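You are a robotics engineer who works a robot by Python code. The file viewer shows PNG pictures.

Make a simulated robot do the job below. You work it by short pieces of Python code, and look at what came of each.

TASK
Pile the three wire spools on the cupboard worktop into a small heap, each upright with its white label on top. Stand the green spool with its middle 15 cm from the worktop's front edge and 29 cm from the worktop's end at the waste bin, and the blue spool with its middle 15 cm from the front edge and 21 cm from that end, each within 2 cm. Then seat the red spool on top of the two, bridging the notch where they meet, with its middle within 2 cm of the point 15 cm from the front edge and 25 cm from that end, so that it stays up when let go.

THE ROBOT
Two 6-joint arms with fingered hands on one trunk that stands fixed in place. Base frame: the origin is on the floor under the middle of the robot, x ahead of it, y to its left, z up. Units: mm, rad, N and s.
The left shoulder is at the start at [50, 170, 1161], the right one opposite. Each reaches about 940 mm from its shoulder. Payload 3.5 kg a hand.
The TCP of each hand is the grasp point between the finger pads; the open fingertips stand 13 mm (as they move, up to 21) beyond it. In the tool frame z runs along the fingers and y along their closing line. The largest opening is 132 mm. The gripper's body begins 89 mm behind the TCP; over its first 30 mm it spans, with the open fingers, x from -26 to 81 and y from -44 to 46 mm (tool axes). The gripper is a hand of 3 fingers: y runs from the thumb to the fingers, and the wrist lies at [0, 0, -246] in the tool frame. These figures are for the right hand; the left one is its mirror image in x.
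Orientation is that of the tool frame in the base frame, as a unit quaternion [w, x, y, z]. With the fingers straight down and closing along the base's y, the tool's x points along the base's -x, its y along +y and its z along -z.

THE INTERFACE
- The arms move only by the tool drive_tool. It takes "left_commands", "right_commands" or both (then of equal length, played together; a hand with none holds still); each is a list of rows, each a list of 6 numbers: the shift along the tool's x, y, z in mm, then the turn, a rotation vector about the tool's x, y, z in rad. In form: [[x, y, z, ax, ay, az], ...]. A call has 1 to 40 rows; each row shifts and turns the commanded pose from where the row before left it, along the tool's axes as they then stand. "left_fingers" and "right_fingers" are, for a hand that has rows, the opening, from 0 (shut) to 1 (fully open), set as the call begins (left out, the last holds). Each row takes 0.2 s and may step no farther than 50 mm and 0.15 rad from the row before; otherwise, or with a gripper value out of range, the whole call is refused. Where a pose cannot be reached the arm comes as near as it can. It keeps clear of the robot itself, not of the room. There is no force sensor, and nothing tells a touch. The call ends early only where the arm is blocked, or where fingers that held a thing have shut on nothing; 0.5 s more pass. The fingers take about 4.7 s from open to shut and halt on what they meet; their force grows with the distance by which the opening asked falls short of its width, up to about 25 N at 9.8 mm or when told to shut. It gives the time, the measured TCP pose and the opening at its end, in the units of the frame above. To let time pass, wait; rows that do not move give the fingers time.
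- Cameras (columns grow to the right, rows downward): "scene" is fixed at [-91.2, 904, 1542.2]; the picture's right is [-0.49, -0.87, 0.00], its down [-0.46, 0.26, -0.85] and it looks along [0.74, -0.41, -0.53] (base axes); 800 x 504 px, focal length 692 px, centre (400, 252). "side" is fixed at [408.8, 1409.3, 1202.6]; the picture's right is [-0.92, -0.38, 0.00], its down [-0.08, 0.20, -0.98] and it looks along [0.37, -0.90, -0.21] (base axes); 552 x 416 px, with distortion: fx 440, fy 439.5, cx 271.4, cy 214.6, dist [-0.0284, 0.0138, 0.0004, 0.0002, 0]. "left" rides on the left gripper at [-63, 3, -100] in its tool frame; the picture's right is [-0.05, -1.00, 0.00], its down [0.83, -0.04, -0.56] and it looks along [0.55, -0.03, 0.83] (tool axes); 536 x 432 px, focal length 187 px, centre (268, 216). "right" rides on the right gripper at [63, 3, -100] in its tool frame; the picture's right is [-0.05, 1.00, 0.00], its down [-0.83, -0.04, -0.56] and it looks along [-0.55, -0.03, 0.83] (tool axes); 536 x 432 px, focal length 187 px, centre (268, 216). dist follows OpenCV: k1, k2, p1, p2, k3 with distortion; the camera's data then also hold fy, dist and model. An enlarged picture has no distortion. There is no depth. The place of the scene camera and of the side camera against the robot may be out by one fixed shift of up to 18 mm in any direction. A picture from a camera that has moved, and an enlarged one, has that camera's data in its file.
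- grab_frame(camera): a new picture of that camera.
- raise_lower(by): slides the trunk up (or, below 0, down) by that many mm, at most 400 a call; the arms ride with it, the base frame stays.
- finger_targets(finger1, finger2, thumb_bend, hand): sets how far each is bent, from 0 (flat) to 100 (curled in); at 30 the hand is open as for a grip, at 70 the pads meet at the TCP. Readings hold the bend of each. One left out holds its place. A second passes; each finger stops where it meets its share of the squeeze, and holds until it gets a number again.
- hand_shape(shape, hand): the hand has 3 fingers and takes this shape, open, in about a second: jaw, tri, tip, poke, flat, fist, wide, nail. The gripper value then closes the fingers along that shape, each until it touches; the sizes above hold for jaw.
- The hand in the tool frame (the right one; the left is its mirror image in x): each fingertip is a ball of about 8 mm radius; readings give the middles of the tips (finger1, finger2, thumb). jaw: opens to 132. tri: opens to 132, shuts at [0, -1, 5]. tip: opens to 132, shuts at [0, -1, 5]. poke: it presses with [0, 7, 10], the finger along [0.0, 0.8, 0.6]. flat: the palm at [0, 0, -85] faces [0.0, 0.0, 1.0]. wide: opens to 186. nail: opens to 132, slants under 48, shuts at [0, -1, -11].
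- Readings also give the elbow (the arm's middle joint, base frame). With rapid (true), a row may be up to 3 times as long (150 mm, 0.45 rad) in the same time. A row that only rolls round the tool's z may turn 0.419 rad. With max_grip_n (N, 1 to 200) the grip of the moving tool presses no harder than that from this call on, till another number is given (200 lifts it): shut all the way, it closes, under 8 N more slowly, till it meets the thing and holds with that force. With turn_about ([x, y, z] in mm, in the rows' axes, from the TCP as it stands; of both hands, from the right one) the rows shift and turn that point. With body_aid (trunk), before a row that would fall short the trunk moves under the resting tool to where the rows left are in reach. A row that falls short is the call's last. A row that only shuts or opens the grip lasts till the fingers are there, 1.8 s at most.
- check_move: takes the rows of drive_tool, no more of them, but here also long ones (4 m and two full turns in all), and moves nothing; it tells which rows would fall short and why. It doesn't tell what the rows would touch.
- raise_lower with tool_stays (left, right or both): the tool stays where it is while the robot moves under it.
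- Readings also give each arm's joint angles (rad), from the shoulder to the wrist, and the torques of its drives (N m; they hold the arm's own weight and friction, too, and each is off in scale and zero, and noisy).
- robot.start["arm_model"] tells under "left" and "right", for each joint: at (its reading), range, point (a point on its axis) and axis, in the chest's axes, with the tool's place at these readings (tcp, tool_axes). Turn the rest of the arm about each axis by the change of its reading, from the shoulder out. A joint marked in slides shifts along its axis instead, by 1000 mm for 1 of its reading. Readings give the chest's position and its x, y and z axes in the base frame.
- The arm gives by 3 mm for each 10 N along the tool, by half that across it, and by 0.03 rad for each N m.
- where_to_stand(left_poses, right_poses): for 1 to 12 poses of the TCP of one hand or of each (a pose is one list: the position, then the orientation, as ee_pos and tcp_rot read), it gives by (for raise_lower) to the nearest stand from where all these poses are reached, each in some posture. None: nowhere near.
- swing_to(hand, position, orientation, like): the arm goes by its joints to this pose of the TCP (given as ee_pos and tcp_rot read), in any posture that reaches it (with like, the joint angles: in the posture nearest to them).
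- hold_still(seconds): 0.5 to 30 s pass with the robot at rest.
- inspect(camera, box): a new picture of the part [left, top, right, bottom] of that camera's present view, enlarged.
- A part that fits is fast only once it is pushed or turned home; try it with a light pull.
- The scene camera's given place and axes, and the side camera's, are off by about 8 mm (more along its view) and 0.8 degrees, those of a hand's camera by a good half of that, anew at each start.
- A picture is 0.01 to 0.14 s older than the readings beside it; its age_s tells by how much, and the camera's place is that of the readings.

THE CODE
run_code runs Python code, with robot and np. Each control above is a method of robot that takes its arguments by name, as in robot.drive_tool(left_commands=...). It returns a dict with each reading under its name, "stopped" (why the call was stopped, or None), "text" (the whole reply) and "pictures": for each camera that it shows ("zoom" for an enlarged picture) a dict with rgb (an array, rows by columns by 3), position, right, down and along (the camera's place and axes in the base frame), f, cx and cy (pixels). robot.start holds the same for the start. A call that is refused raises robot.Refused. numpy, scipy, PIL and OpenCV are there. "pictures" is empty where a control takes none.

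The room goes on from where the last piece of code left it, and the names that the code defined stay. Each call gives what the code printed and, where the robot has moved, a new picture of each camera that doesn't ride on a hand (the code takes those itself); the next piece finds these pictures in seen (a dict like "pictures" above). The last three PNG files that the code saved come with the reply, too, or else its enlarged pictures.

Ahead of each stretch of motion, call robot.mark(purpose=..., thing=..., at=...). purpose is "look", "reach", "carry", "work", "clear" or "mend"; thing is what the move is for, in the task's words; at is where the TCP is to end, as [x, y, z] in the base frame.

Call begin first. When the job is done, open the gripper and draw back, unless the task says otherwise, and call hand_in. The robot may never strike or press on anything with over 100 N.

Request:
begin()

```text
The code runs in /workdir/runs/start0.
time: 0.0
left_ee_pos: [513.9, 464.6, 1172.3]
left_tcp_rot: [0.001, 0.0, 1.0, 0.0]
left_grip_width: 132.3
left_shape: jaw
left_bend: [30.0, 30.0, 30.0]
left_fingertips: [[-12.0, 73.3, 5.2], [12.0, 74.6, 4.9], [-0.5, -75.5, 3.7]]
left_joint angles: [0.567, 2.012, 0.0, 0.187, 0.0, -2.011, 1.004]
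left_joint torques: [0.0, 12.82, 0.8, 9.86, 0.08, 0.03, 0.11]
left_elbow: [435.0, 417.7, 1377.6]
right_ee_pos: [667.7, -50.8, 1118.9]
right_tcp_rot: [0.001, 0.0, 1.0, 0.0]
right_grip_width: 132.2
right_shape: jaw
right_bend: [30.0, 30.0, 30.0]
right_fingertips: [[11.2, 73.2, 4.9], [-12.8, 74.0, 4.5], [-0.5, -75.1, 3.7]]
right_joint angles: [-0.19, 1.888, 0.0, 0.243, 0.0, -1.888, -1.381]
right_joint torques: [-0.71, 9.52, 0.54, 9.96, 0.04, 0.19, 0.05]
right_elbow: [576.0, -67.4, 1337.2]
trunk travel left (down, up): [-646.0, 64.0]
chest position: [0.2, 0.3, 1160.4]
chest axes: [[1.0, 0.0, -0.0002], [0.0, 1.0, -0.0005], [0.0002, 0.0005, 1.0]]
at 0 s; pictures: scene, side
```

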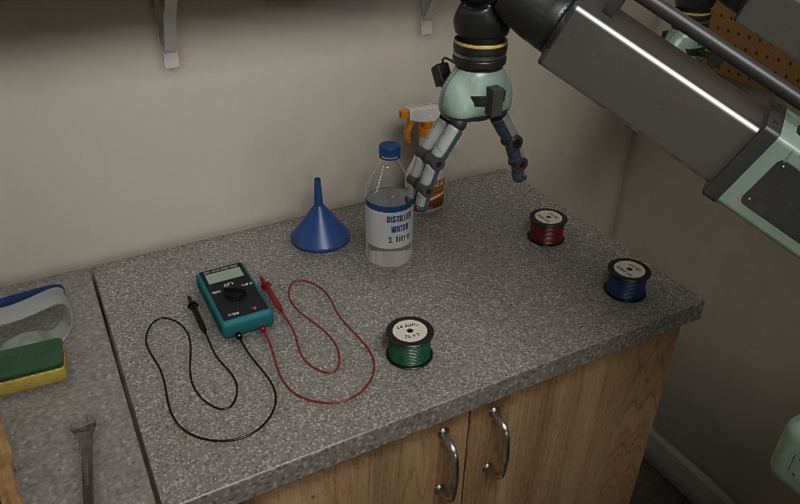

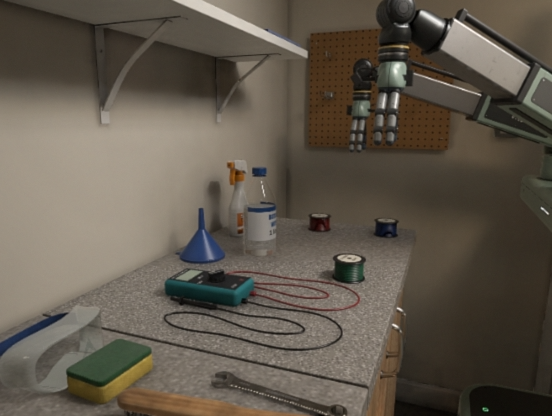

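```python
from PIL import Image
import json
S=robot.start
print([k for k in S])
for c,p in S['pictures'].items():
    print(c,{k:(v if k!='rgb' else v.shape) for k,v in p.items()})
print(S['arm_model'])
P={}
for c in ['left','right']:
    r=robot.grab_frame(camera=c)
    p=list(r['pictures'].values())[0]
    P[c]=p
    print(c,{k:(v if k!='rgb' else v.shape) for k,v in p.items()})
    Image.fromarray(p['rgb']).resize((1072,864),Image.LANCZOS).save(c+'0.png')
```

```text
['stopped', 'text', 'time', 'left_ee_pos', 'left_tcp_rot', 'left_grip_width', 'left_shape', 'left_bend', 'left_fingertips', 'left_joint angles', 'left_joint torques', 'left_elbow', 'right_ee_pos', 'right_tcp_rot', 'right_grip_width', 'right_shape', 'right_bend', 'right_fingertips', 'right_joint angles', 'right_joint torques', 'right_elbow', 'trunk travel left (down, up)', 'chest position', 'chest axes', 'pictures', 'arm_model']
scene {'position': array([ -91.2,  904. , 1542.2]), 'right': array([-0.4856, -0.8742,  0.    ]), 'down': array([-0.4644,  0.258 , -0.8472]), 'along': array([ 0.7406, -0.4114, -0.5312]), 'f': 692.4, 'cx': 400.0, 'cy': 252.0, 'age_s': 0.118, 'rgb': (504, 800, 3)}
right {'position': array([ 604.3,  -46.6, 1220.5]), 'right': array([ 5.230e-02,  9.986e-01, -2.000e-04]), 'down': array([ 0.8306, -0.0435,  0.5552]), 'along': array([ 0.5544, -0.0292, -0.8317]), 'f': 186.9, 'cx': 268.0, 'cy': 216.0, 'age_s': 0.03, 'rgb': (432, 536, 3)}
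left {'position': array([ 574.4,  469.1, 1273.2]), 'right': array([ 5.120e-02, -9.987e-01, -2.000e-04]), 'down': array([-0.8314, -0.0427,  0.554 ]), 'along': array([-0.5532, -0.0282, -0.8325]), 'f': 186.9, 'cx': 268.0, 'cy': 216.0, 'age_s': 0.037, 'rgb': (432, 536, 3)}
side {'position': array([ 408.8, 1409.3, 1202.6]), 'right': array([-0.9249, -0.3801,  0.    ]), 'down': array([-0.0804,  0.1956, -0.9774]), 'along': array([ 0.3715, -0.904 , -0.2115]), 'f': 440.0, 'cx': 271.4, 'cy': 214.6, 'fy': 439.5, 'dist': array([-0.0284,  0.0138,  0.0004,  0.0002,  0.    ]), 'model': 'radial', 'age_s': 0.085, 'rgb': (416, 552, 3)}
{'left': {'at': [0.56776, 2.01184, 0.00017, 0.1864, 0.0, -2.0101, 1.00304], 'range': [[-1.8675, 1.8675], [0.66323, 2.40855], [0.0, 0.0], [0.0, 0.27925], [-2.86234, 2.86234], [-2.00713, 2.00713], [-3.00197, 3.00197]], 'point': [[49.8, 169.5, -129.2], [49.7, 169.4, 0.8], [278.5, 315.3, 129.0], [435.8, 415.6, 217.1], [435.8, 415.6, 217.1], [512.0, 464.2, 259.8], [512.1, 464.2, 194.8]], 'axis': [[-0.0002, -0.0005, 1.0], [0.5377, -0.8431, -0.0003], [0.0, 0.0, 0.0], [0.7624, 0.4861, 0.4272], [-0.7624, -0.4861, -0.4272], [0.5377, -0.8431, -0.0003], [-0.0016, -0.0014, 1.0]], 'slides': [False, False, False, True, False, False, False], 'tcp': [512.4, 464.5, 13.5], 'tool_axes': [[-1.0, 0.0, -0.0016], [0.0, 1.0, 0.0014], [0.0016, 0.0014, -1.0]]}, 'right': {'at': [-0.18989, 1.8881, 0.0, 0.2419, 0.0, -1.8881, -1.3809], 'range': [[-1.8675, 1.8675], [0.66323, 2.40855], [0.0, 0.0], [0.0, 0.27925], [-2.86234, 2.86234], [-2.00713, 2.00713], [-3.00197, 3.00197]], 'point': [[49.8, -170.5, -129.4], [49.7, -170.6, 0.6], [329.6, -116.8, 94.3], [574.0, -69.9, 176.1], [574.0, -69.9, 176.1], [667.3, -52.0, 207.3], [667.3, -52.0, 142.3]], 'axis': [[0.0002, 0.0005, -1.0], [0.1887, -0.982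, -0.0004], [0.0, 0.0, 0.0], [0.933, 0.1791, 0.3123], [0.933, 0.1791, 0.3123], [0.1886, -0.982, -0.0004], [0.0002, 0.0004, -1.0]], 'slides': [False, False, False, True, False, False, False], 'tcp': [667.3, -51.9, -39.0], 'tool_axes': [[-1.0, 0.0001, -0.0002], [0.0001, 1.0, 0.0004], [0.0002, 0.0004, -1.0]]}}
left {'position': array([ 574.4,  469.1, 1273.2]), 'right': array([ 5.120e-02, -9.987e-01, -2.000e-04]), 'down': array([-0.8314, -0.0427,  0.554 ]), 'along': array([-0.5532, -0.0282, -0.8325]), 'f': 186.9, 'cx': 268.0, 'cy': 216.0, 'age_s': 0.037, 'rgb': (432, 536, 3)}
right {'position': array([ 604.3,  -46.6, 1220.5]), 'right': array([ 5.230e-02,  9.986e-01, -2.000e-04]), 'down': array([ 0.8306, -0.0435,  0.5552]), 'along': array([ 0.5544, -0.0292, -0.8317]), 'f': 186.9, 'cx': 268.0, 'cy': 216.0, 'age_s': 0.03, 'rgb': (432, 536, 3)}
at 0 s; pictures: left0.png, right0.png
```

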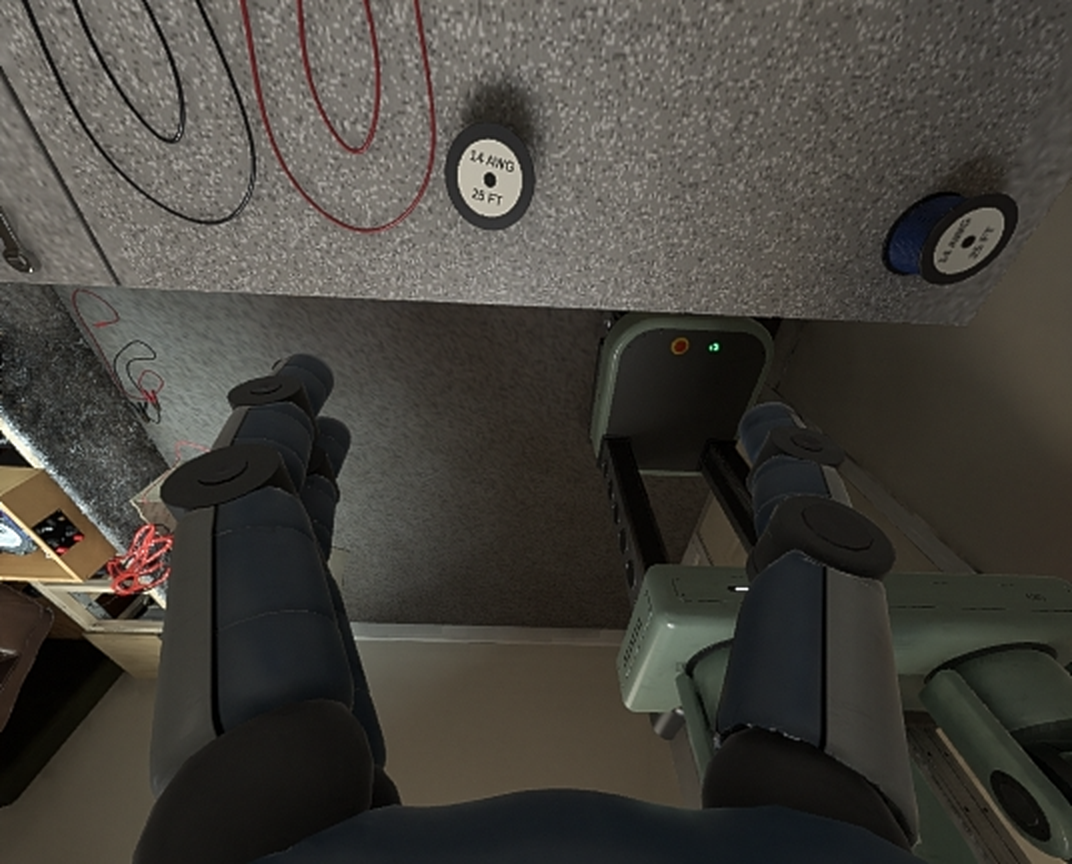

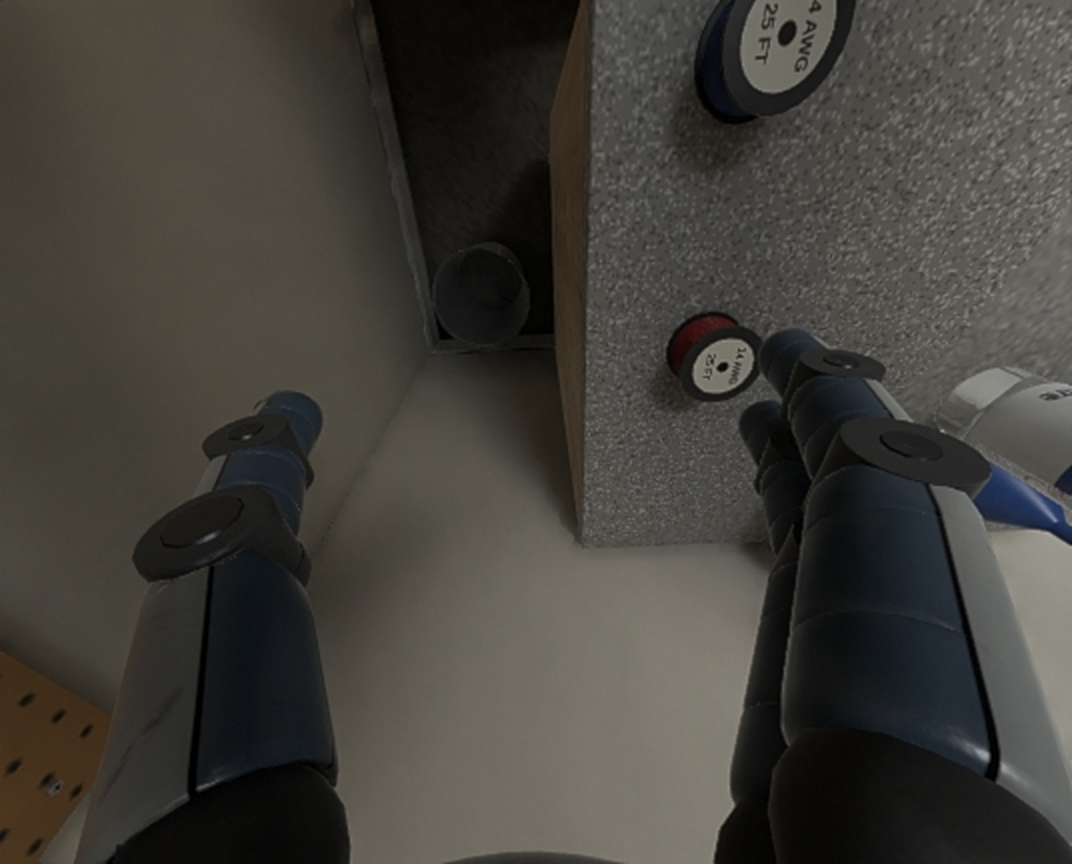

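```python
Z={}
def zoom(name,cam,box):
    r=robot.inspect(camera=cam,box=box)
    p=r['pictures']['zoom']; Z[name]=p
    Image.fromarray(p['rgb']).save(name+'.png')
    print(name,{k:(v if k!='rgb' else v.shape) for k,v in p.items()})
    return p
zoom('s_rb','scene',[510,190,720,330])
zoom('s_g','scene',[350,290,470,390])
zoom('d_all','side',[295,195,425,295])
```

```text
s_rb {'position': array([ -91.2,  904. , 1542.2]), 'right': array([-0.4856, -0.8742,  0.    ]), 'down': array([-0.4644,  0.258 , -0.8472]), 'along': array([ 0.7406, -0.4114, -0.5312]), 'f': 2492.5, 'cx': -374.0, 'cy': 223.2, 'age_s': 0.118, 'rgb': (504, 800, 3)}
s_g {'position': array([ -91.2,  904. , 1542.2]), 'right': array([-0.4856, -0.8742,  0.    ]), 'down': array([-0.4644,  0.258 , -0.8472]), 'along': array([ 0.7406, -0.4114, -0.5312]), 'f': 3489.5, 'cx': 349.6, 'cy': -191.5, 'age_s': 0.118, 'rgb': (504, 800, 3)}
d_all {'position': array([ 408.8, 1409.3, 1202.6]), 'right': array([-0.9249, -0.3801,  0.    ]), 'down': array([-0.0804,  0.1956, -0.9774]), 'along': array([ 0.3715, -0.904 , -0.2115]), 'f': 1828.0, 'cx': -93.4, 'cy': 81.7, 'age_s': 0.085, 'rgb': (417, 552, 3)}
at 0 s; pictures: s_rb.png, s_g.png, d_all.png
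```

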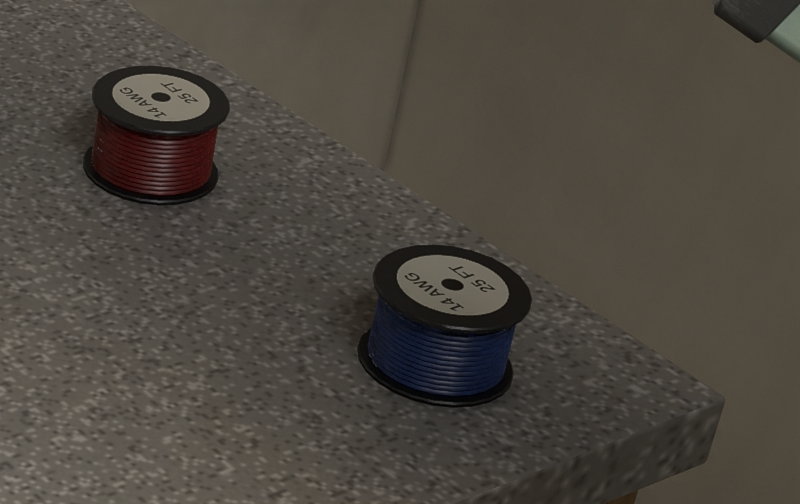

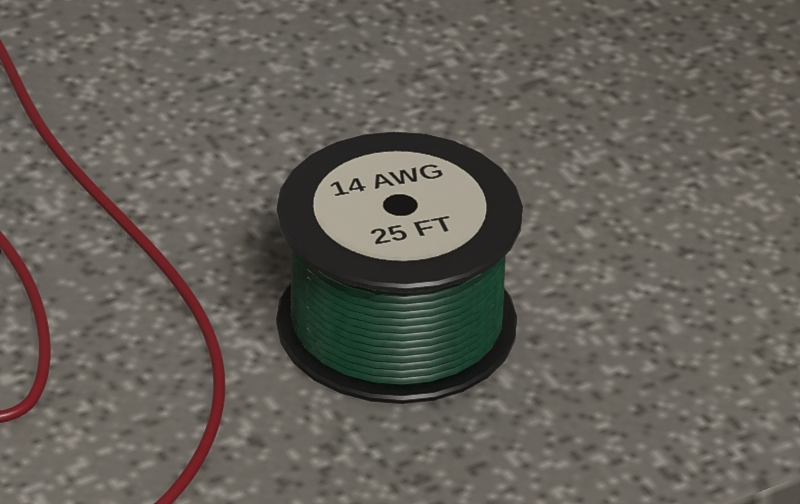

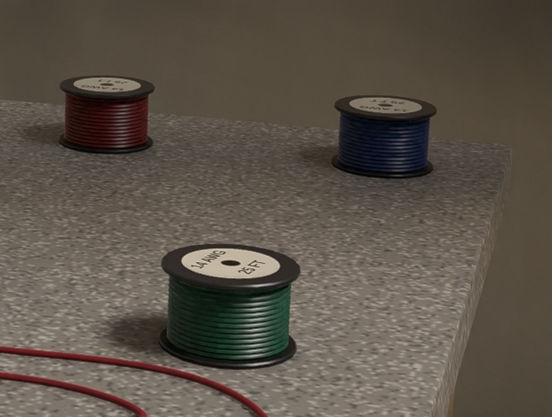

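```python
zoom('l_b','left',[420,70,536,180])
zoom('l_g','left',[190,45,300,165])
zoom('r_r','right',[280,130,400,290])
```

```text
l_b {'position': array([ 574.4,  469.1, 1273.2]), 'right': array([ 5.120e-02, -9.987e-01, -2.000e-04]), 'down': array([-0.8314, -0.0427,  0.554 ]), 'along': array([-0.5532, -0.0282, -0.8325]), 'f': 733.9, 'cx': -516.5, 'cy': 573.4, 'age_s': 0.037, 'rgb': (432, 536, 3)}
l_g {'position': array([ 574.4,  469.1, 1273.2]), 'right': array([ 5.120e-02, -9.987e-01, -2.000e-04]), 'down': array([-0.8314, -0.0427,  0.554 ]), 'along': array([-0.5532, -0.0282, -0.8325]), 'f': 672.8, 'cx': 350.8, 'cy': 615.6, 'age_s': 0.037, 'rgb': (432, 536, 3)}
r_r {'position': array([ 604.3,  -46.6, 1220.5]), 'right': array([ 5.230e-02,  9.986e-01, -2.000e-04]), 'down': array([ 0.8306, -0.0435,  0.5552]), 'along': array([ 0.5544, -0.0292, -0.8317]), 'f': 504.6, 'cx': 73.6, 'cy': 232.2, 'age_s': 0.03, 'rgb': (432, 536, 3)}
at 0 s; pictures: l_b.png, l_g.png, r_r.png
```

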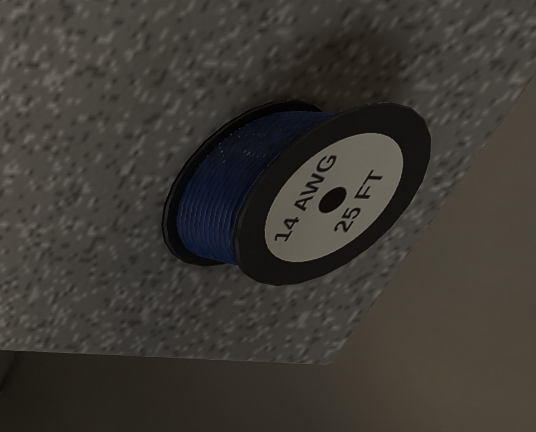

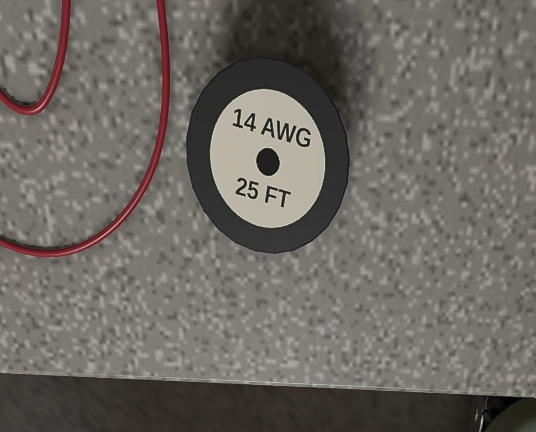

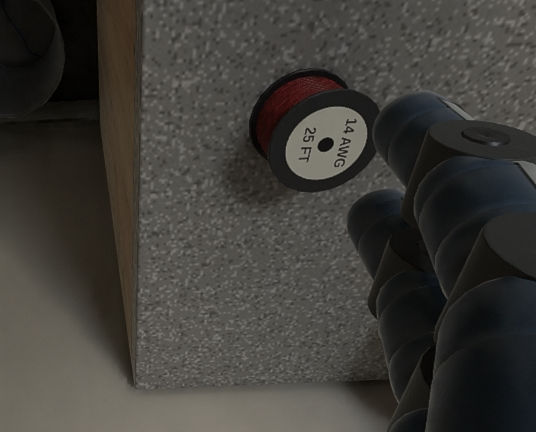

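```python
zoom('r_b','right',[280,0,440,130])
zoom('l_seam','left',[0,70,120,170])
zoom('s_back','scene',[440,140,600,240])
```

```text
r_b {'position': array([ 604.3,  -46.6, 1220.5]), 'right': array([ 5.230e-02,  9.986e-01, -2.000e-04]), 'down': array([ 0.8306, -0.0435,  0.5552]), 'along': array([ 0.5544, -0.0292, -0.8317]), 'f': 621.0, 'cx': -37.7, 'cy': 717.8, 'age_s': 0.03, 'rgb': (432, 536, 3)}
l_seam {'position': array([ 574.4,  469.1, 1273.2]), 'right': array([ 5.120e-02, -9.987e-01, -2.000e-04]), 'down': array([-0.8314, -0.0427,  0.554 ]), 'along': array([-0.5532, -0.0282, -0.8325]), 'f': 807.3, 'cx': 1157.8, 'cy': 630.7, 'age_s': 0.037, 'rgb': (432, 536, 3)}
s_back {'position': array([ -91.2,  904. , 1542.2]), 'right': array([-0.4856, -0.8742,  0.    ]), 'down': array([-0.4644,  0.258 , -0.8472]), 'along': array([ 0.7406, -0.4114, -0.5312]), 'f': 3461.8, 'cx': -200.0, 'cy': 562.0, 'age_s': 0.118, 'rgb': (504, 800, 3)}
at 0 s; pictures: r_b.png, l_seam.png, s_back.png
```

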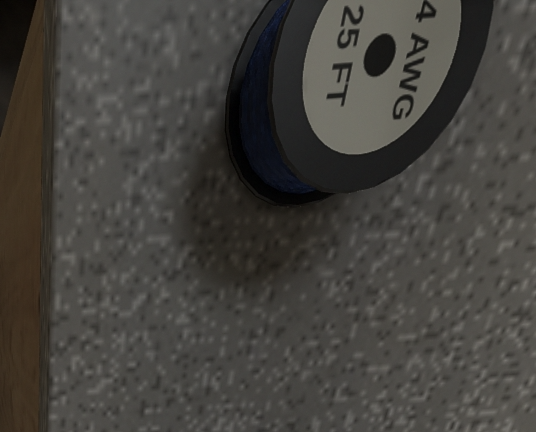

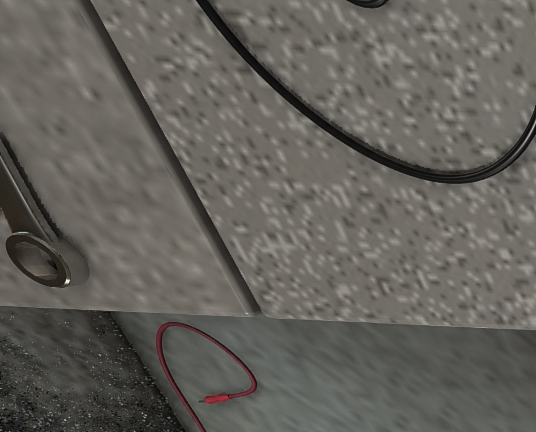

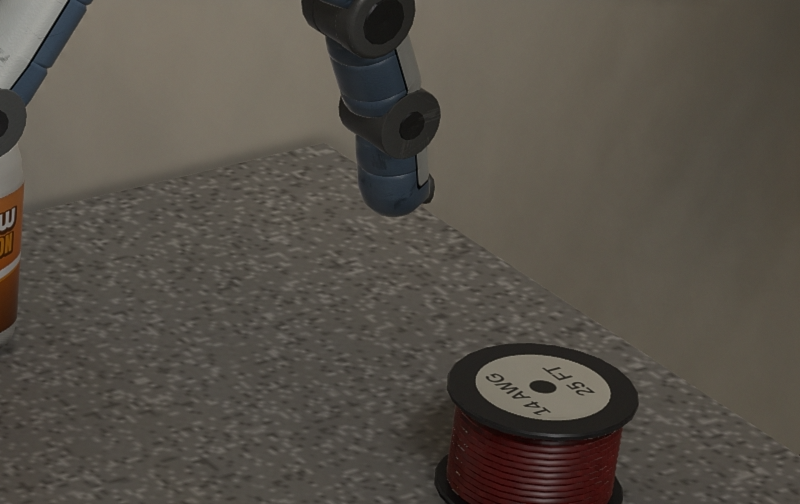

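```python
from scipy.spatial.transform import Rotation as Rot
from scipy.optimize import least_squares
def ray(p,u,v):
    d=p['along']+p['right']*(u-p['cx'])/p['f']+p['down']*(v-p['cy'])/p.get('fy',p['f'])
    return np.array(p['position'],float),d/np.linalg.norm(d)
def tri(rs):
    A=np.zeros((3,3));b=np.zeros(3)
    for o,d in rs:
        M=np.eye(3)-np.outer(d,d);A+=M;b+=M@o
    x=np.linalg.solve(A,b)
    return x,[round(float(np.linalg.norm(np.cross(x-o,d))),1) for o,d in rs]
def onz(p,u,v,z):
    o,d=ray(p,u,v);return o+d*(z-o[2])/d[2]
def proj(p,X):
    q=np.asarray(X,float)-p['position'];w=q@p['along']
    return np.stack([p['cx']+p['f']*(q@p['right'])/w,p['cy']+p.get('fy',p['f'])*(q@p['down'])/w],-1)
obs={'green':[('s_g',400,205),('d_all',231,263),('l_g',268,162)],
'blue':[('s_rb',452.5,284.5),('d_all',385.5,105),('l_b',332.5,200),('r_b',380,55)],
'red':[('s_rb',161,97),('d_all',107,84.5),('r_r',326,144.5)],
'fc':[('s_rb',724,399),('d_all',512,145),('l_b',331,364)],
'bc':[('s_back',326,145),('r_r',136,389)],
}
for k,o in obs.items():
    print(k,*tri([ray(Z[n],u,v) for n,u,v in o]))
print(tri([ray(Z['l_b'],332.5,200),ray(Z['r_b'],380,55)]))
```

```text
green [586.79961458 509.14179048 913.43434545] [2.9, 10.4, 12.5]
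blue [556.77004871 104.14129179 914.14785613] [6.3, 19.2, 8.1, 16.4]
red [764.2375745  115.87831779 908.77120292] [4.5, 13.8, 12.2]
fc [481.4113972    2.88945233 866.85164402] [7.7, 13.2, 13.6]
bc [1047.22204588   -2.80017771  865.17450511] [0.9, 0.9]
(array([546.77469243,  99.06807662, 919.48382944]), [5.1, 5.1])
at 0 s; pictures: none, as the robot has not moved
```

```python
zoom('s_hand','scene',[390,110,550,225])
zoom('d_hand','side',[335,95,415,160])
zoom('s_seam','scene',[60,250,300,504])
```

```text
s_hand {'position': array([ -91.2,  904. , 1542.2]), 'right': array([-0.4856, -0.8742,  0.    ]), 'down': array([-0.4644,  0.258 , -0.8472]), 'along': array([ 0.7406, -0.4114, -0.5312]), 'f': 3034.4, 'cx': 93.2, 'cy': 622.3, 'age_s': 0.118, 'rgb': (504, 800, 3)}
d_hand {'position': array([ 408.8, 1409.3, 1202.6]), 'right': array([-0.9249, -0.3801,  0.    ]), 'down': array([-0.0804,  0.1956, -0.9774]), 'along': array([ 0.3715, -0.904 , -0.2115]), 'f': 2797.3, 'cx': -385.1, 'cy': 765.1, 'age_s': 0.085, 'rgb': (417, 552, 3)}
s_seam {'position': array([ -91.2,  904. , 1542.2]), 'right': array([-0.4856, -0.8742,  0.    ]), 'down': array([-0.4644,  0.258 , -0.8472]), 'along': array([ 0.7406, -0.4114, -0.5312]), 'f': 1373.8, 'cx': 793.7, 'cy': 4.0, 'age_s': 0.118, 'rgb': (504, 800, 3)}
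at 0 s; pictures: s_hand.png, d_hand.png, s_seam.png
```

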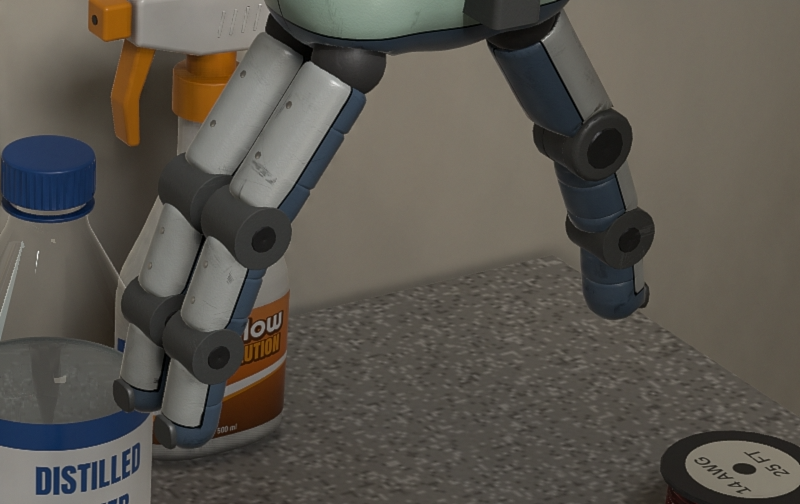

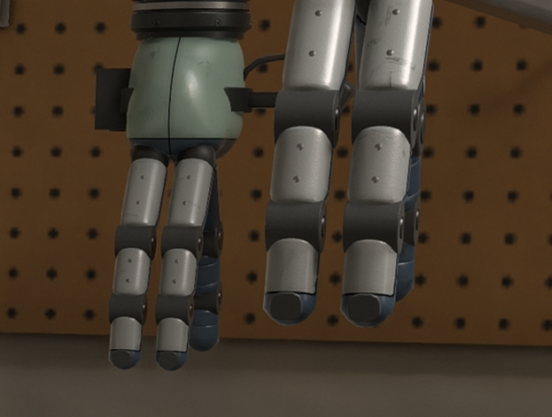

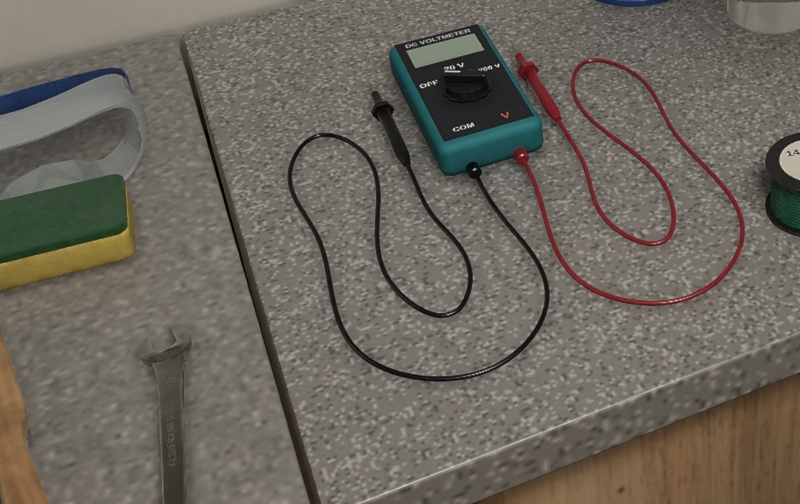

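```python
zoom('d_seam','side',[200,300,420,416])
zoom('s_front','scene',[200,330,560,504])
zoom('d_mid','side',[150,150,300,270])
```

```text
d_seam {'position': array([ 408.8, 1409.3, 1202.6]), 'right': array([-0.9249, -0.3801,  0.    ]), 'down': array([-0.0804,  0.1956, -0.9774]), 'along': array([ 0.3715, -0.904 , -0.2115]), 'f': 1096.4, 'cx': 179.0, 'cy': -130.1, 'age_s': 0.085, 'rgb': (417, 552, 3)}
s_front {'position': array([ -91.2,  904. , 1542.2]), 'right': array([-0.4856, -0.8742,  0.    ]), 'down': array([-0.4644,  0.258 , -0.8472]), 'along': array([ 0.7406, -0.4114, -0.5312]), 'f': 1538.6, 'cx': 444.4, 'cy': -56.0, 'age_s': 0.118, 'rgb': (504, 800, 3)}
d_mid {'position': array([ 408.8, 1409.3, 1202.6]), 'right': array([-0.9249, -0.3801,  0.    ]), 'down': array([-0.0804,  0.1956, -0.9774]), 'along': array([ 0.3715, -0.904 , -0.2115]), 'f': 1524.2, 'cx': 437.2, 'cy': 224.6, 'age_s': 0.085, 'rgb': (417, 552, 3)}
at 0 s; pictures: d_seam.png, s_front.png, d_mid.png
```

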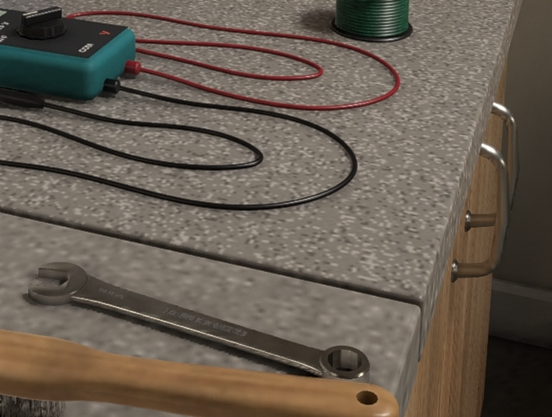

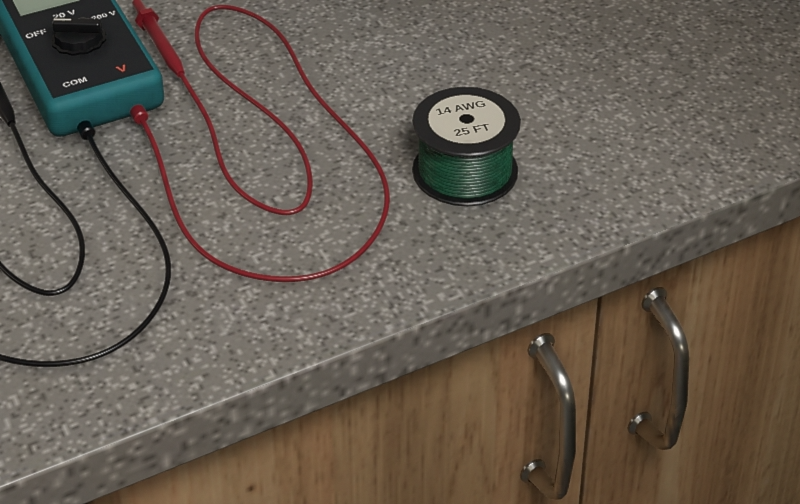

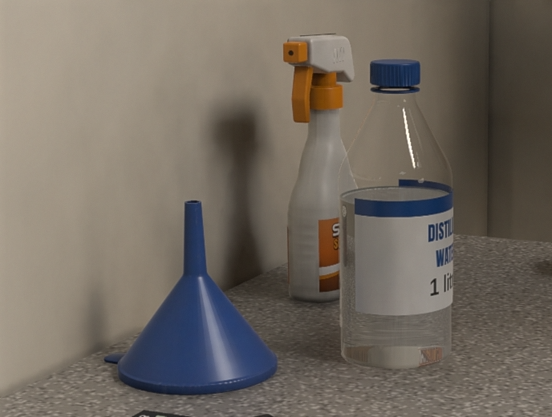

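```python
import cv2
def Rq(q): return Rot.from_quat([q[1],q[2],q[3],q[0]])
def tips(r,h):
    return np.array(r[h+'_ee_pos'])+Rq(r[h+'_tcp_rot']).apply(np.array(r[h+'_fingertips']))
def ballpts(p,c,rad=8):
    d=c-p['position'];L=np.linalg.norm(d);d=d/L
    a=np.cross(d,[0.3,0.5,0.8]);a/=np.linalg.norm(a);b=np.cross(d,a)
    t=np.linspace(0,2*np.pi,40)
    return proj(p,c+rad*(np.outer(np.cos(t),a)+np.outer(np.sin(t),b)))
ims=[]
for nm,h,box in [('l_f','left',[120,165,190,235]),('l_t','left',[355,185,425,255]),('r_t','right',[105,180,175,250]),('r_f','right',[355,155,435,235])]:
    r=robot.inspect(camera=h,box=box);p=r['pictures']['zoom'];Z[nm]=p
    im=np.clip(p['rgb'].astype(float)*1.7,0,255).astype(np.uint8).copy()
    for c in tips(S,h):
        cv2.polylines(im,[ballpts(p,c).round().astype(np.int32)],True,(255,255,0),1)
        print(nm,proj(p,c))
    ims.append(im)
Image.fromarray(np.vstack([np.hstack(ims[:2]),np.hstack(ims[2:])])).save('ov.png')
for nm in ['s_hand','d_hand']:
    p=Z[nm];im=p['rgb'].copy()
    for h in ['left','right']:
        for c in tips(S,h):
            cv2.polylines(im,[ballpts(p,c).round().astype(np.int32)],True,(255,255,0),1)
            print(nm,h,proj(p,c))
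    Image.fromarray(im).save(nm+'_ov.png')
```

```text
l_f [240.24030541  96.76511179]
l_f [292.0112859  302.35201677]
l_f [1688.74170101  270.89214735]
l_t [-1210.05969459   -26.63488821]
l_t [-1158.2887141    178.95201677]
l_t [238.44170101 147.49214735]
r_t [1773.24329508   34.7444203 ]
r_t [1719.7865578  234.5055285]
r_t [360.10609017 204.4300604 ]
r_f [208.10212353 165.38246296]
r_f [161.32921658 340.16693732]
r_f [-1028.34698206   313.85188064]
s_hand left [169.82594716 384.34426303]
s_hand left [212.09879067 422.14304877]
s_hand left [644.54674319 277.536681  ]
s_hand right [1174.43525529   60.20706188]
s_hand right [1126.12901613   38.95809532]
s_hand right [1423.02444951  -19.70743774]
d_hand left [358.29761124 280.89156013]
d_hand left [440.66934882 281.50457907]
d_hand left [452.63549651 260.29204545]
d_hand right [225.91543745 345.71990248]
d_hand right [176.45568982 343.68832106]
d_hand right [254.53402219 326.30060173]
at 0 s; pictures: ov.png, s_hand_ov.png, d_hand_ov.png
```

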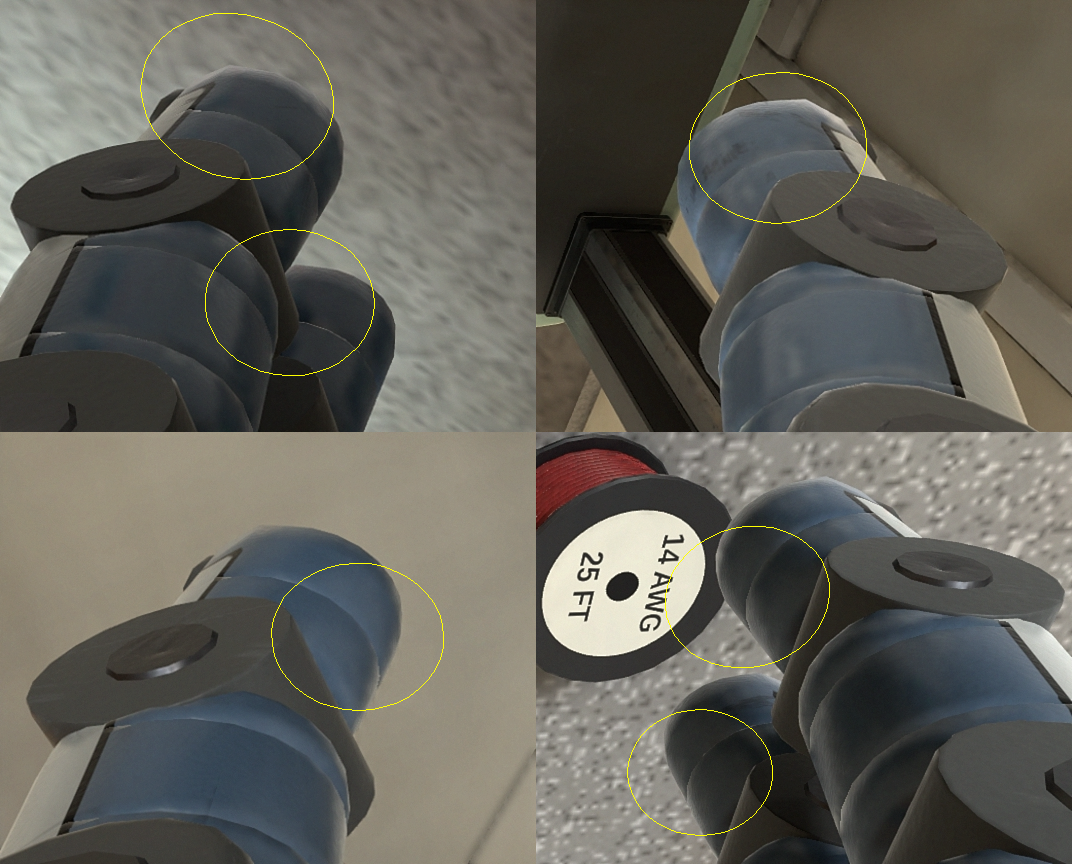

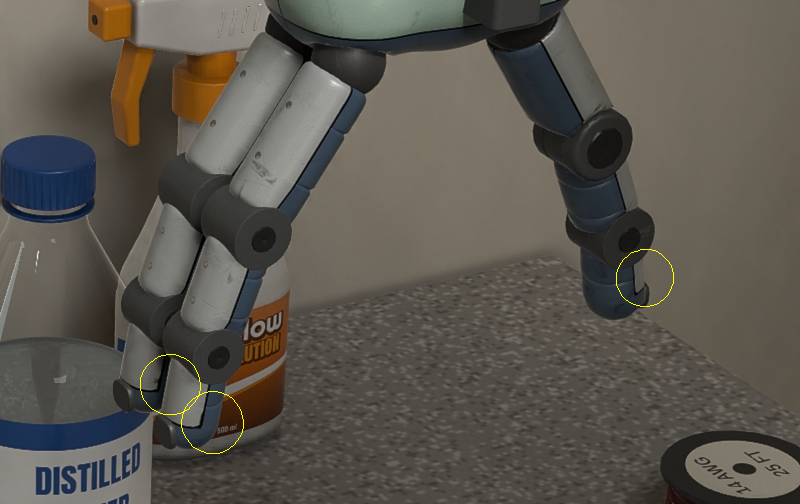

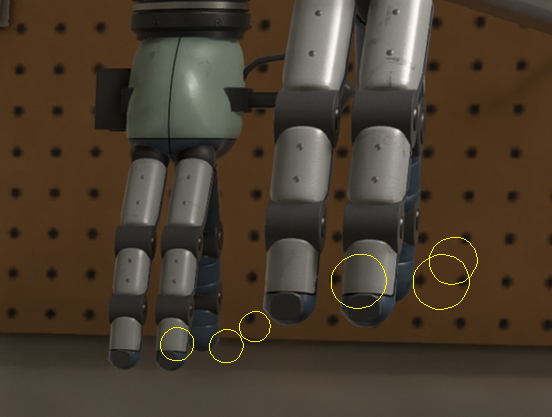

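```python
camof=lambda n:{'s':'scene','d':'side','l':'left','r':'right'}[n[0]]
cams=['scene','side','left','right']
def corr(p,c):
    # c: shift (cam axes) and rotvec (cam axes)
    B=np.stack([p['right'],p['down'],p['along']],1)
    B2=B@Rot.from_rotvec(c[3:]).as_matrix()
    q=dict(p);q['position']=p['position']+B@c[:3];q['right'],q['down'],q['along']=B2.T
    return q
Z['l0']=dict(P['left'],f=P['left']['f']*2,cx=536,cy=432);Z['r0']=dict(P['right'],f=P['right']['f']*2,cx=536,cy=432)
Z['s0']=S['pictures']['scene']
TL,TR=tips(S,'left'),tips(S,'right')
known=[('s_hand',TL[0],(141,386),5),('s_hand',TL[1],(190,419),5),('s_hand',TL[2],(611,292),5),
('d_hand',TL[0],(289,299),4),('d_hand',TL[1],(367,300),4),('d_hand',TL[2],(392,279),6),
('d_hand',TR[1],(125,354),3),('d_hand',TR[0],(171,355),3),('d_hand',TR[2],(204,337),3),
('l_f',TL[0],(250,150),12),('l_f',TL[1],(311,338),12),('l_t',TL[2],(229,176),12),
('r_t',TR[2],(314,168),12),('r_f',TR[0],(260,119),12),('r_f',TR[1],(200,306),12)]
free={'funnel':[('s0',318,179),('d_mid',193,202)],'cap':[('s_hand',49,154),('d_mid',395,62)],'nozzle':[('s_hand',95,20),('d_mid',291,53)],
'ring':[('l_seam',38,258),('d_seam',345,358)],'plug':[('s_seam',523,157),('d_seam',137,68)]}
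obs['sc']=[('l_seam',263,316),('d_seam',422,299)]
obs['sb']=[('s_seam',184,35)]
front=[('l_g',0,372),('l_g',535,396),('l_b',0,350),('l_seam',535,329),('s_front',0,487),('s_front',400,333),('s_front',799,180),('s_rb',500,492)]
end=[('r_b',56,0),('r_b',49,431),('r_r',143,0),('s_rb',130,5),('s_rb',385,170),('l_b',535,74)]
rimtop={'green':[('s_g',277,208),('s_g',523,208),('s_g',400,132),('s_g',400,285),('l_g',187,152),('l_g',349,162),('l_g',266,58),('l_g',272,253),('d_all',161,262),('d_all',301,268)],
'blue':[('s_rb',373,277),('s_rb',532,295),('s_rb',440,245),('l_b',385,102),('l_b',282,286),('r_b',335,193),('d_all',334,104),('d_all',437,108)],
'red':[('s_rb',92,92),('s_rb',230,103),('s_rb',152,66),('r_r',315,192),('d_all',59,84),('d_all',155,87)]}
rimbot={'green':[('s_g',400,403),('d_all',232,368)],'blue':[('s_rb',450,406),('d_all',387,178),('l_b',163,225),('r_b',225,120)],'red':[('s_rb',160,204),('d_all',108,153),('r_r',249,125)]}
fn=list(free)
def unpack(x):
    C={c:x[6*i:6*i+6] for i,c in enumerate(cams)}
    o=24
    zt,h,rad,x0,y0,yaw,D,W=x[o:o+8];o+=8
    ex=np.array([np.cos(yaw),np.sin(yaw),0]);ey=np.array([-np.sin(yaw),np.cos(yaw),0]);c0=np.array([x0,y0,zt])
    X={'fc':c0,'bc':c0+D*ex,'sc':c0+W*ey,'sb':c0+W*ey+D*ex}
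    for k in ['green','blue','red']:
        X[k]=np.array([x[o],x[o+1],zt+h]);o+=2
    for k in fn: X[k]=x[o:o+3];o+=3
    sh=x[o:o+3]
    return C,X,zt,h,rad,ex,ey,sh
def res(x):
    C,X,zt,h,rad,ex,ey,sh=unpack(x)
    Q={n:corr(p,C[camof(n)]) for n,p in Z.items()}
    r=[]
    for c in cams:
        if c in('scene','side'):
            p=S['pictures'][c];B=np.stack([p['right'],p['down'],p['along']],1)
            r+=list((C[c][:3]-B.T@sh)/np.array([6,6,10]))+list(C[c][3:]/0.011)
        else: r+=list(C[c][:3]/3.5)+list(C[c][3:]/0.008)
    r+=list(sh/9)
    for n,Xk,uv,s in known: r+=list((proj(Q[n],Xk)-uv)/s)
    for k,o in {**obs,**free}.items():
        for n,u,v in o: r+=list((proj(Q[n],X[k])-(u,v))/(1 if k in rimtop else 2.5))
    for n,u,v in front: r.append((onz(Q[n],u,v,zt)-X['fc'])@ex/1.5)
    for n,u,v in end: r.append((onz(Q[n],u,v,zt)-X['fc'])@ey/1.5)
    for k in rimtop:
        for n,u,v in rimtop[k]: r.append((np.linalg.norm((onz(Q[n],u,v,zt+h)-X[k])[:2])-rad)/0.8)
        for n,u,v in rimbot[k]: r.append((np.linalg.norm((onz(Q[n],u,v,zt)-X[k])[:2])-rad)/(3 if n[0]=='d' else 1))
    return np.array(r)
x0=np.r_[np.zeros(24),868,45,35,480,0,0,560,900,586,509,556,104,764,116,np.concatenate([tri([ray(Z[n],u,v) for n,u,v in free[k]])[0] for k in fn]),0,0,0]
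sol=least_squares(res,x0,loss='soft_l1',x_scale='jac')
C,X,zt,hh,rad,ex,ey,sh=unpack(sol.x)
np.set_printoptions(precision=3,suppress=True,linewidth=150)
print(C);print(X);print(zt,hh,rad,ex,sh);print(np.round(sol.fun,1))
cov=np.linalg.inv(sol.jac.T@sol.jac);print(np.sqrt(np.diag(cov))[24:38])
```

```text
{'scene': array([  7.82 ,  -0.452, -21.094,  -0.003,  -0.001,  -0.02 ]), 'side': array([11.199, -3.854, -3.642,  0.   ,  0.01 , -0.001]), 'left': array([ 0.176, -4.815, -1.935, -0.01 , -0.002,  0.004]), 'right': array([ 0.141,  2.867,  8.493, -0.006, -0.002,  0.003])}
{'fc': array([468.203,  -5.617, 871.728]), 'bc': array([1041.069,   -5.27 ,  871.728]), 'sc': array([467.662, 888.895, 871.728]), 'sb': array([1040.528,  889.242,  871.728]), 'green': array([576.542, 505.263, 916.155]), 'blue': array([551.593,  97.628, 916.155]), 'red': array([754.477, 106.598, 916.155]), 'funnel': array([949.093, 490.566, 994.77 ]), 'cap': array([ 829.577,  407.322, 1091.089]), 'nozzle': array([ 959.221,  317.168, 1084.167]), 'ring': array([491.223, 964.752, 881.176]), 'plug': array([721.722, 681.616, 879.719])}
871.7278687834521 44.427013725689235 35.520942505597276 [1.    0.001 0.   ] [-10.606  -1.414   4.841]
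[ 0.2 -0.2 -1.1 -0.3 -0.  -1.8  0.1  0.1  0.   0.   0.9 -0.1  0.1 -1.4 -0.6 -1.2 -0.3  0.5  0.   0.8  2.4 -0.8 -0.2  0.4 -1.2 -0.2  0.5  0.9 -0.4
 -1.   0.6  0.4 -0.6 -0.1 -0.   0.6 -0.  -0.8 -0.4 -0.5  0.4  0.5  0.8 -0.3  0.1  0.2 -0.8 -0.5 -0.1  0.   0.2 -0.3  0.2 -0.1 -0.2  0.3  0.2  0.1
  0.7 -0.3  0.6  0.3 -0.3 -0.1  0.2 -0.2  0.1 -0.2 -0.3 -0.2  0.1 -0.2  0.8  0.  -0.2 -0.4 -0.3  1.  -1.1  0.5 -0.5  0.1  0.7  0.4 -0.3  0.3 -0.6
 -0.1  0.3  0.4 -0.7 -1.  -1.3 -0.  -0.   0.   0.   0.   0.1 -0.1 -0.2  0.1  0.2 -0.2 -0.3  0.   0.2 -0.2 -0.   0.1  0.3 -0.2 -0.3  0.2  0.6  0.1
  0.2 -0.3 -0.8 -1.7 -2.7 -0.7 -0.3 -0.7  0.2 -1.   0.6  0.3  0.2 -0.7 -0.1 -0.2 -0.1 -0.4 -0.1  0.4  0.1 -0.5 -0.7  0.6  0.3 -1.1  0.5  0.4  0.4
  0.7  0.1 -0.8  0.  -0.3  0.1  0.2  0.3 -0.7 -0.6  0.6  0.6 -1.5 -0.4  0. ]
[1.358 0.451 0.221 1.309 1.7   0.002 3.242 3.52  0.957 0.943 0.92  1.333 1.161 1.291]
at 0 s; pictures: none, as the robot has not moved
```

```python
R0=Rq([0,0,1,0])
def Ryaw(deg): return Rot.from_euler('z',deg,degrees=True)*R0
def quat(R): q=R.as_quat();return [q[3],q[0],q[1],q[2]]
def rows_from(poses,p,R):
    out=[]
    for p2,R2 in poses:
        out.append([float(v) for v in np.r_[R.inv().apply(np.array(p2,float)-p),(R.inv()*R2).as_rotvec()]]);p,R=np.array(p2,float),R2
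    return out
cmd=[np.array([512.8,465.0,1173.0]),R0]
RG=Ryaw(68)
d=np.array([754.5-50,106.6-170,0]);d/=np.linalg.norm(d)
RR=Rot.from_rotvec(np.radians(3.5)*np.cross(d,[0,0,1]))*RG
print(RR.apply([0,0,1]))
route=[([576.5,505,965],RG),([576.5,505,915],RG),([590,440,950],RG),([618,284,935],RG),([618,284,915],RG),([618,284,965],RG),([551.6,97.6,965],RG),([551.6,97.6,915],RG),([618,205,940],RG),([618,205,915],RG),([618,205,965],RG),([754.5,106.6,965],RR),([754.5,106.6,915],RR),([750,110,985],RR),([618,244.5,985],RR),([618,244.5,960],RR),([580,260,1080],RR)]
r=robot.check_move(left_commands=rows_from(route,*cmd));print(r['text'])
```

```text
[ 0.061 -0.005 -0.998]
every row is in reach
left fingertips at the last pose, as now bent (base frame): [[516.0, 299.0, 1072.0], [507.0, 277.0, 1071.0], [650.0, 232.0, 1081.0]]
at 0 s; pictures: scene, side
```

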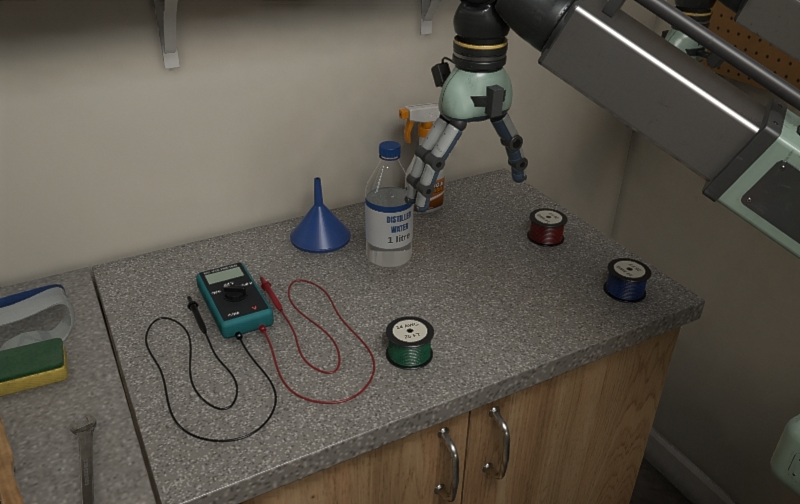

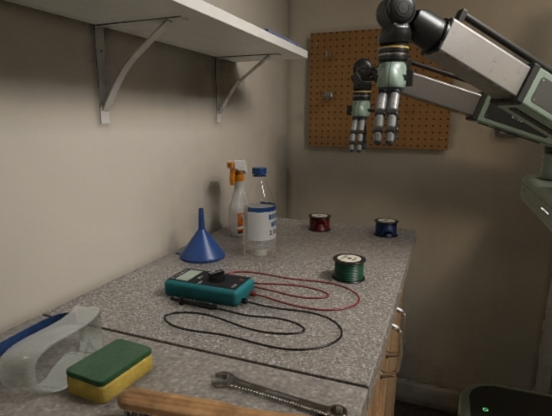

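```python
from scipy.interpolate import BSpline
def path(ctrl,R2=None,step=36,n=None,astep=0.135):
    p0,Ra=cmd
    R2=Ra if R2 is None else R2
    pts=np.array([p0]+[np.array(c,float) for c in ctrl])
    k=min(2,len(pts)-1)
    kn=np.r_[np.zeros(k),np.linspace(0,1,len(pts)-k+1),np.ones(k)]
    c=BSpline(kn,pts,k)(np.linspace(0,1,600))
    s=np.r_[0,np.cumsum(np.linalg.norm(np.diff(c,axis=0),axis=1))]
    rv=(Ra.inv()*R2).as_rotvec()
    if n is None: n=int(max(3,np.ceil(max(s[-1]/step,np.linalg.norm(rv)/astep)*1.4)))
    t=np.arange(1,n+1)/n
    u=0.2*t+0.8*(3*t**2-2*t**3)
    return [(np.array([np.interp(a*s[-1],s,c[:,i]) for i in range(3)]),Ra*Rot.from_rotvec(a*rv)) for a in u]
def show(r):
    print('stopped',r['stopped'],'t',r['time'],'cmd',cmd[0],'pos',r['left_ee_pos'],'roterr',(cmd[1].inv()*Rq(r['left_tcp_rot'])).as_rotvec())
    print('w',r['left_grip_width'],r['left_bend'],r['left_fingertips'],'\nq',r['left_joint angles'],'tq',r['left_joint torques'],'chest',r['chest position'])
def run(poses,**kw):
    global last
    last=robot.drive_tool(left_commands=rows_from(poses,*cmd),**kw)
    cmd[0],cmd[1]=np.array(poses[-1][0],float),poses[-1][1]
    show(last)
    if last['stopped']: print(last['text'])
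    return last
def hand(name,box=None):
    r=robot.grab_frame(camera='left') if box is None else robot.inspect(camera='left',box=box)
    p=list(r['pictures'].values())[0]
    if box is None:
        p=dict(p,rgb=np.array(Image.fromarray(p['rgb']).resize((1072,864),Image.LANCZOS)),f=p['f']*2,cx=536,cy=432)
    Z[name]=p;Image.fromarray(p['rgb']).save(name+'.png');return p
robot.mark(purpose='reach',thing='green spool',at=[576.5,505,915])
r1=run(path([[576.5,505.3,1040],[576.5,505.3,965]],RG),left_fingers=0.78)
p=hand('l1')
for k in ['green','blue','red','fc']: print(k,proj(corr(p,C['left']),X[k]))
```

```text
stopped None t 3.8 cmd [576.5 505.3 965. ] pos [575.8, 505.6, 966.5] roterr [-0.001 -0.006  0.   ]
w 102.2 [39.0, 39.0, 39.0] [[-12.2, 58.7, 5.2], [12.8, 59.0, 4.7], [0.2, -60.3, 4.7]] 
q [0.565, 1.655, 0.0, 0.206, -0.003, -1.649, 2.19] tq [-0.11, 14.97, 0.84, 1.37, 0.03, -0.06, 0.12] chest [0.2, 0.3, 1160.4]
green [536.887 371.188]
blue [646.155 725.98 ]
red [868.135 693.356]
fc [587.981 722.016]
at 4 s; pictures: scene, side, l1.png
```

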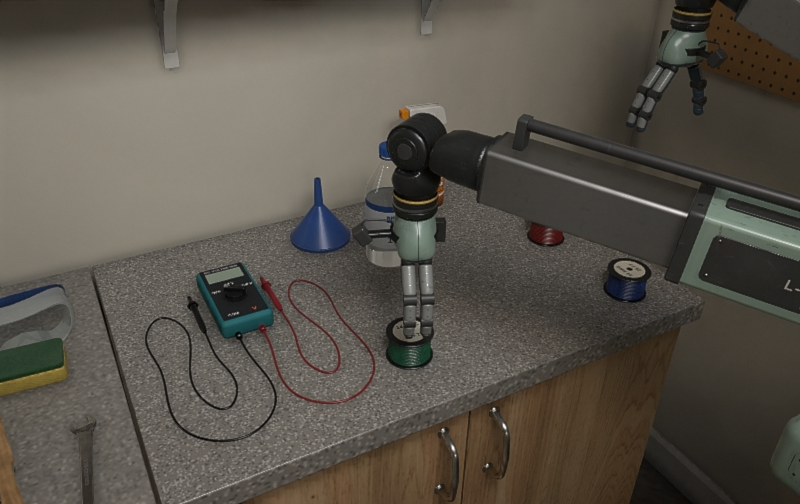

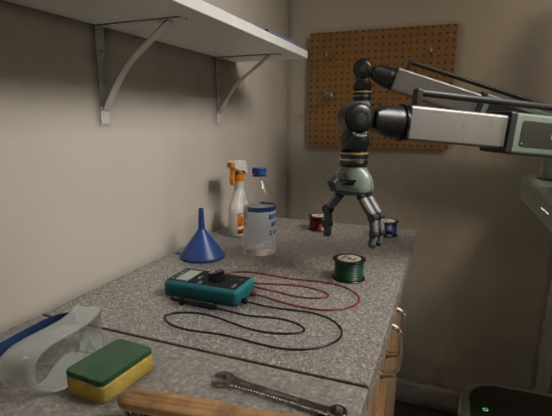

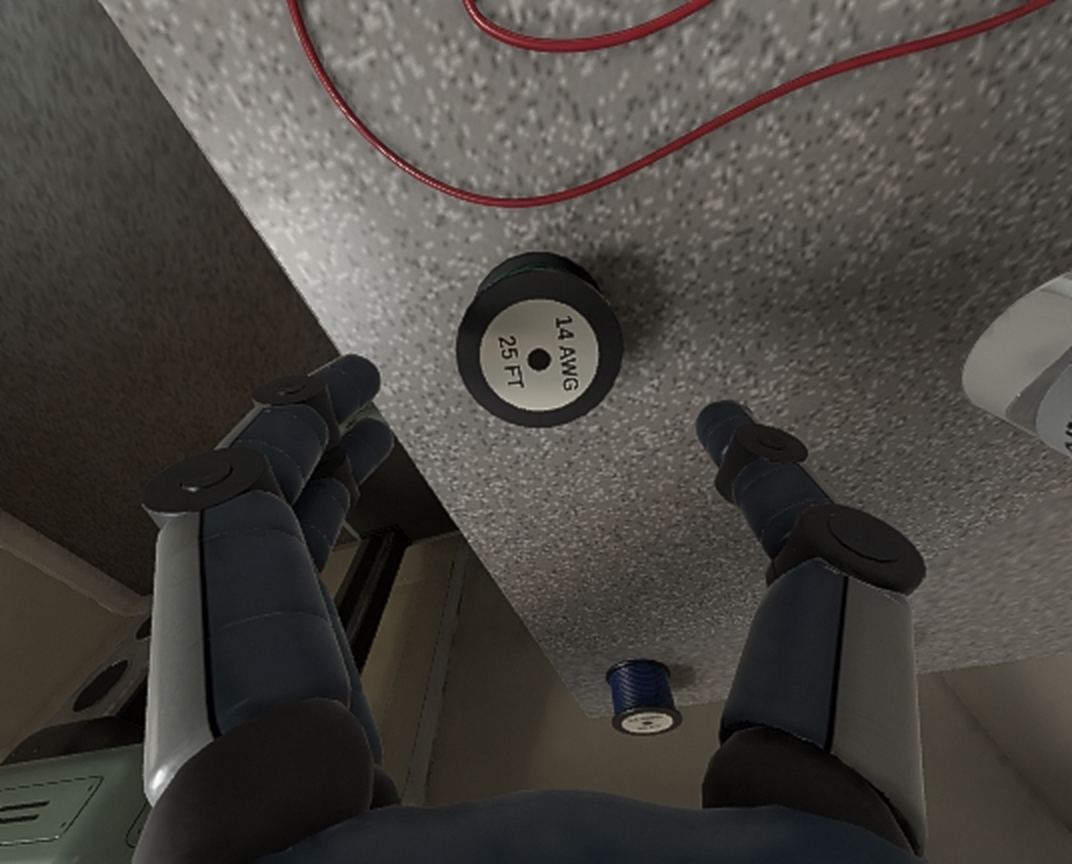

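```python
hand('l1g',[205,115,335,225])
zoom('d1','side',[305,190,405,290])
hand('l1b',[280,315,360,380])
```

```text
d1 {'position': array([ 408.8, 1409.3, 1202.6]), 'right': array([-0.925, -0.38 ,  0.   ]), 'down': array([-0.08 ,  0.196, -0.977]), 'along': array([ 0.371, -0.904, -0.211]), 'f': 1828.0, 'cx': -72.4, 'cy': 102.7, 'age_s': 0.097, 'rgb': (417, 552, 3)}
at 4 s; pictures: l1g.png, d1.png, l1b.png
```

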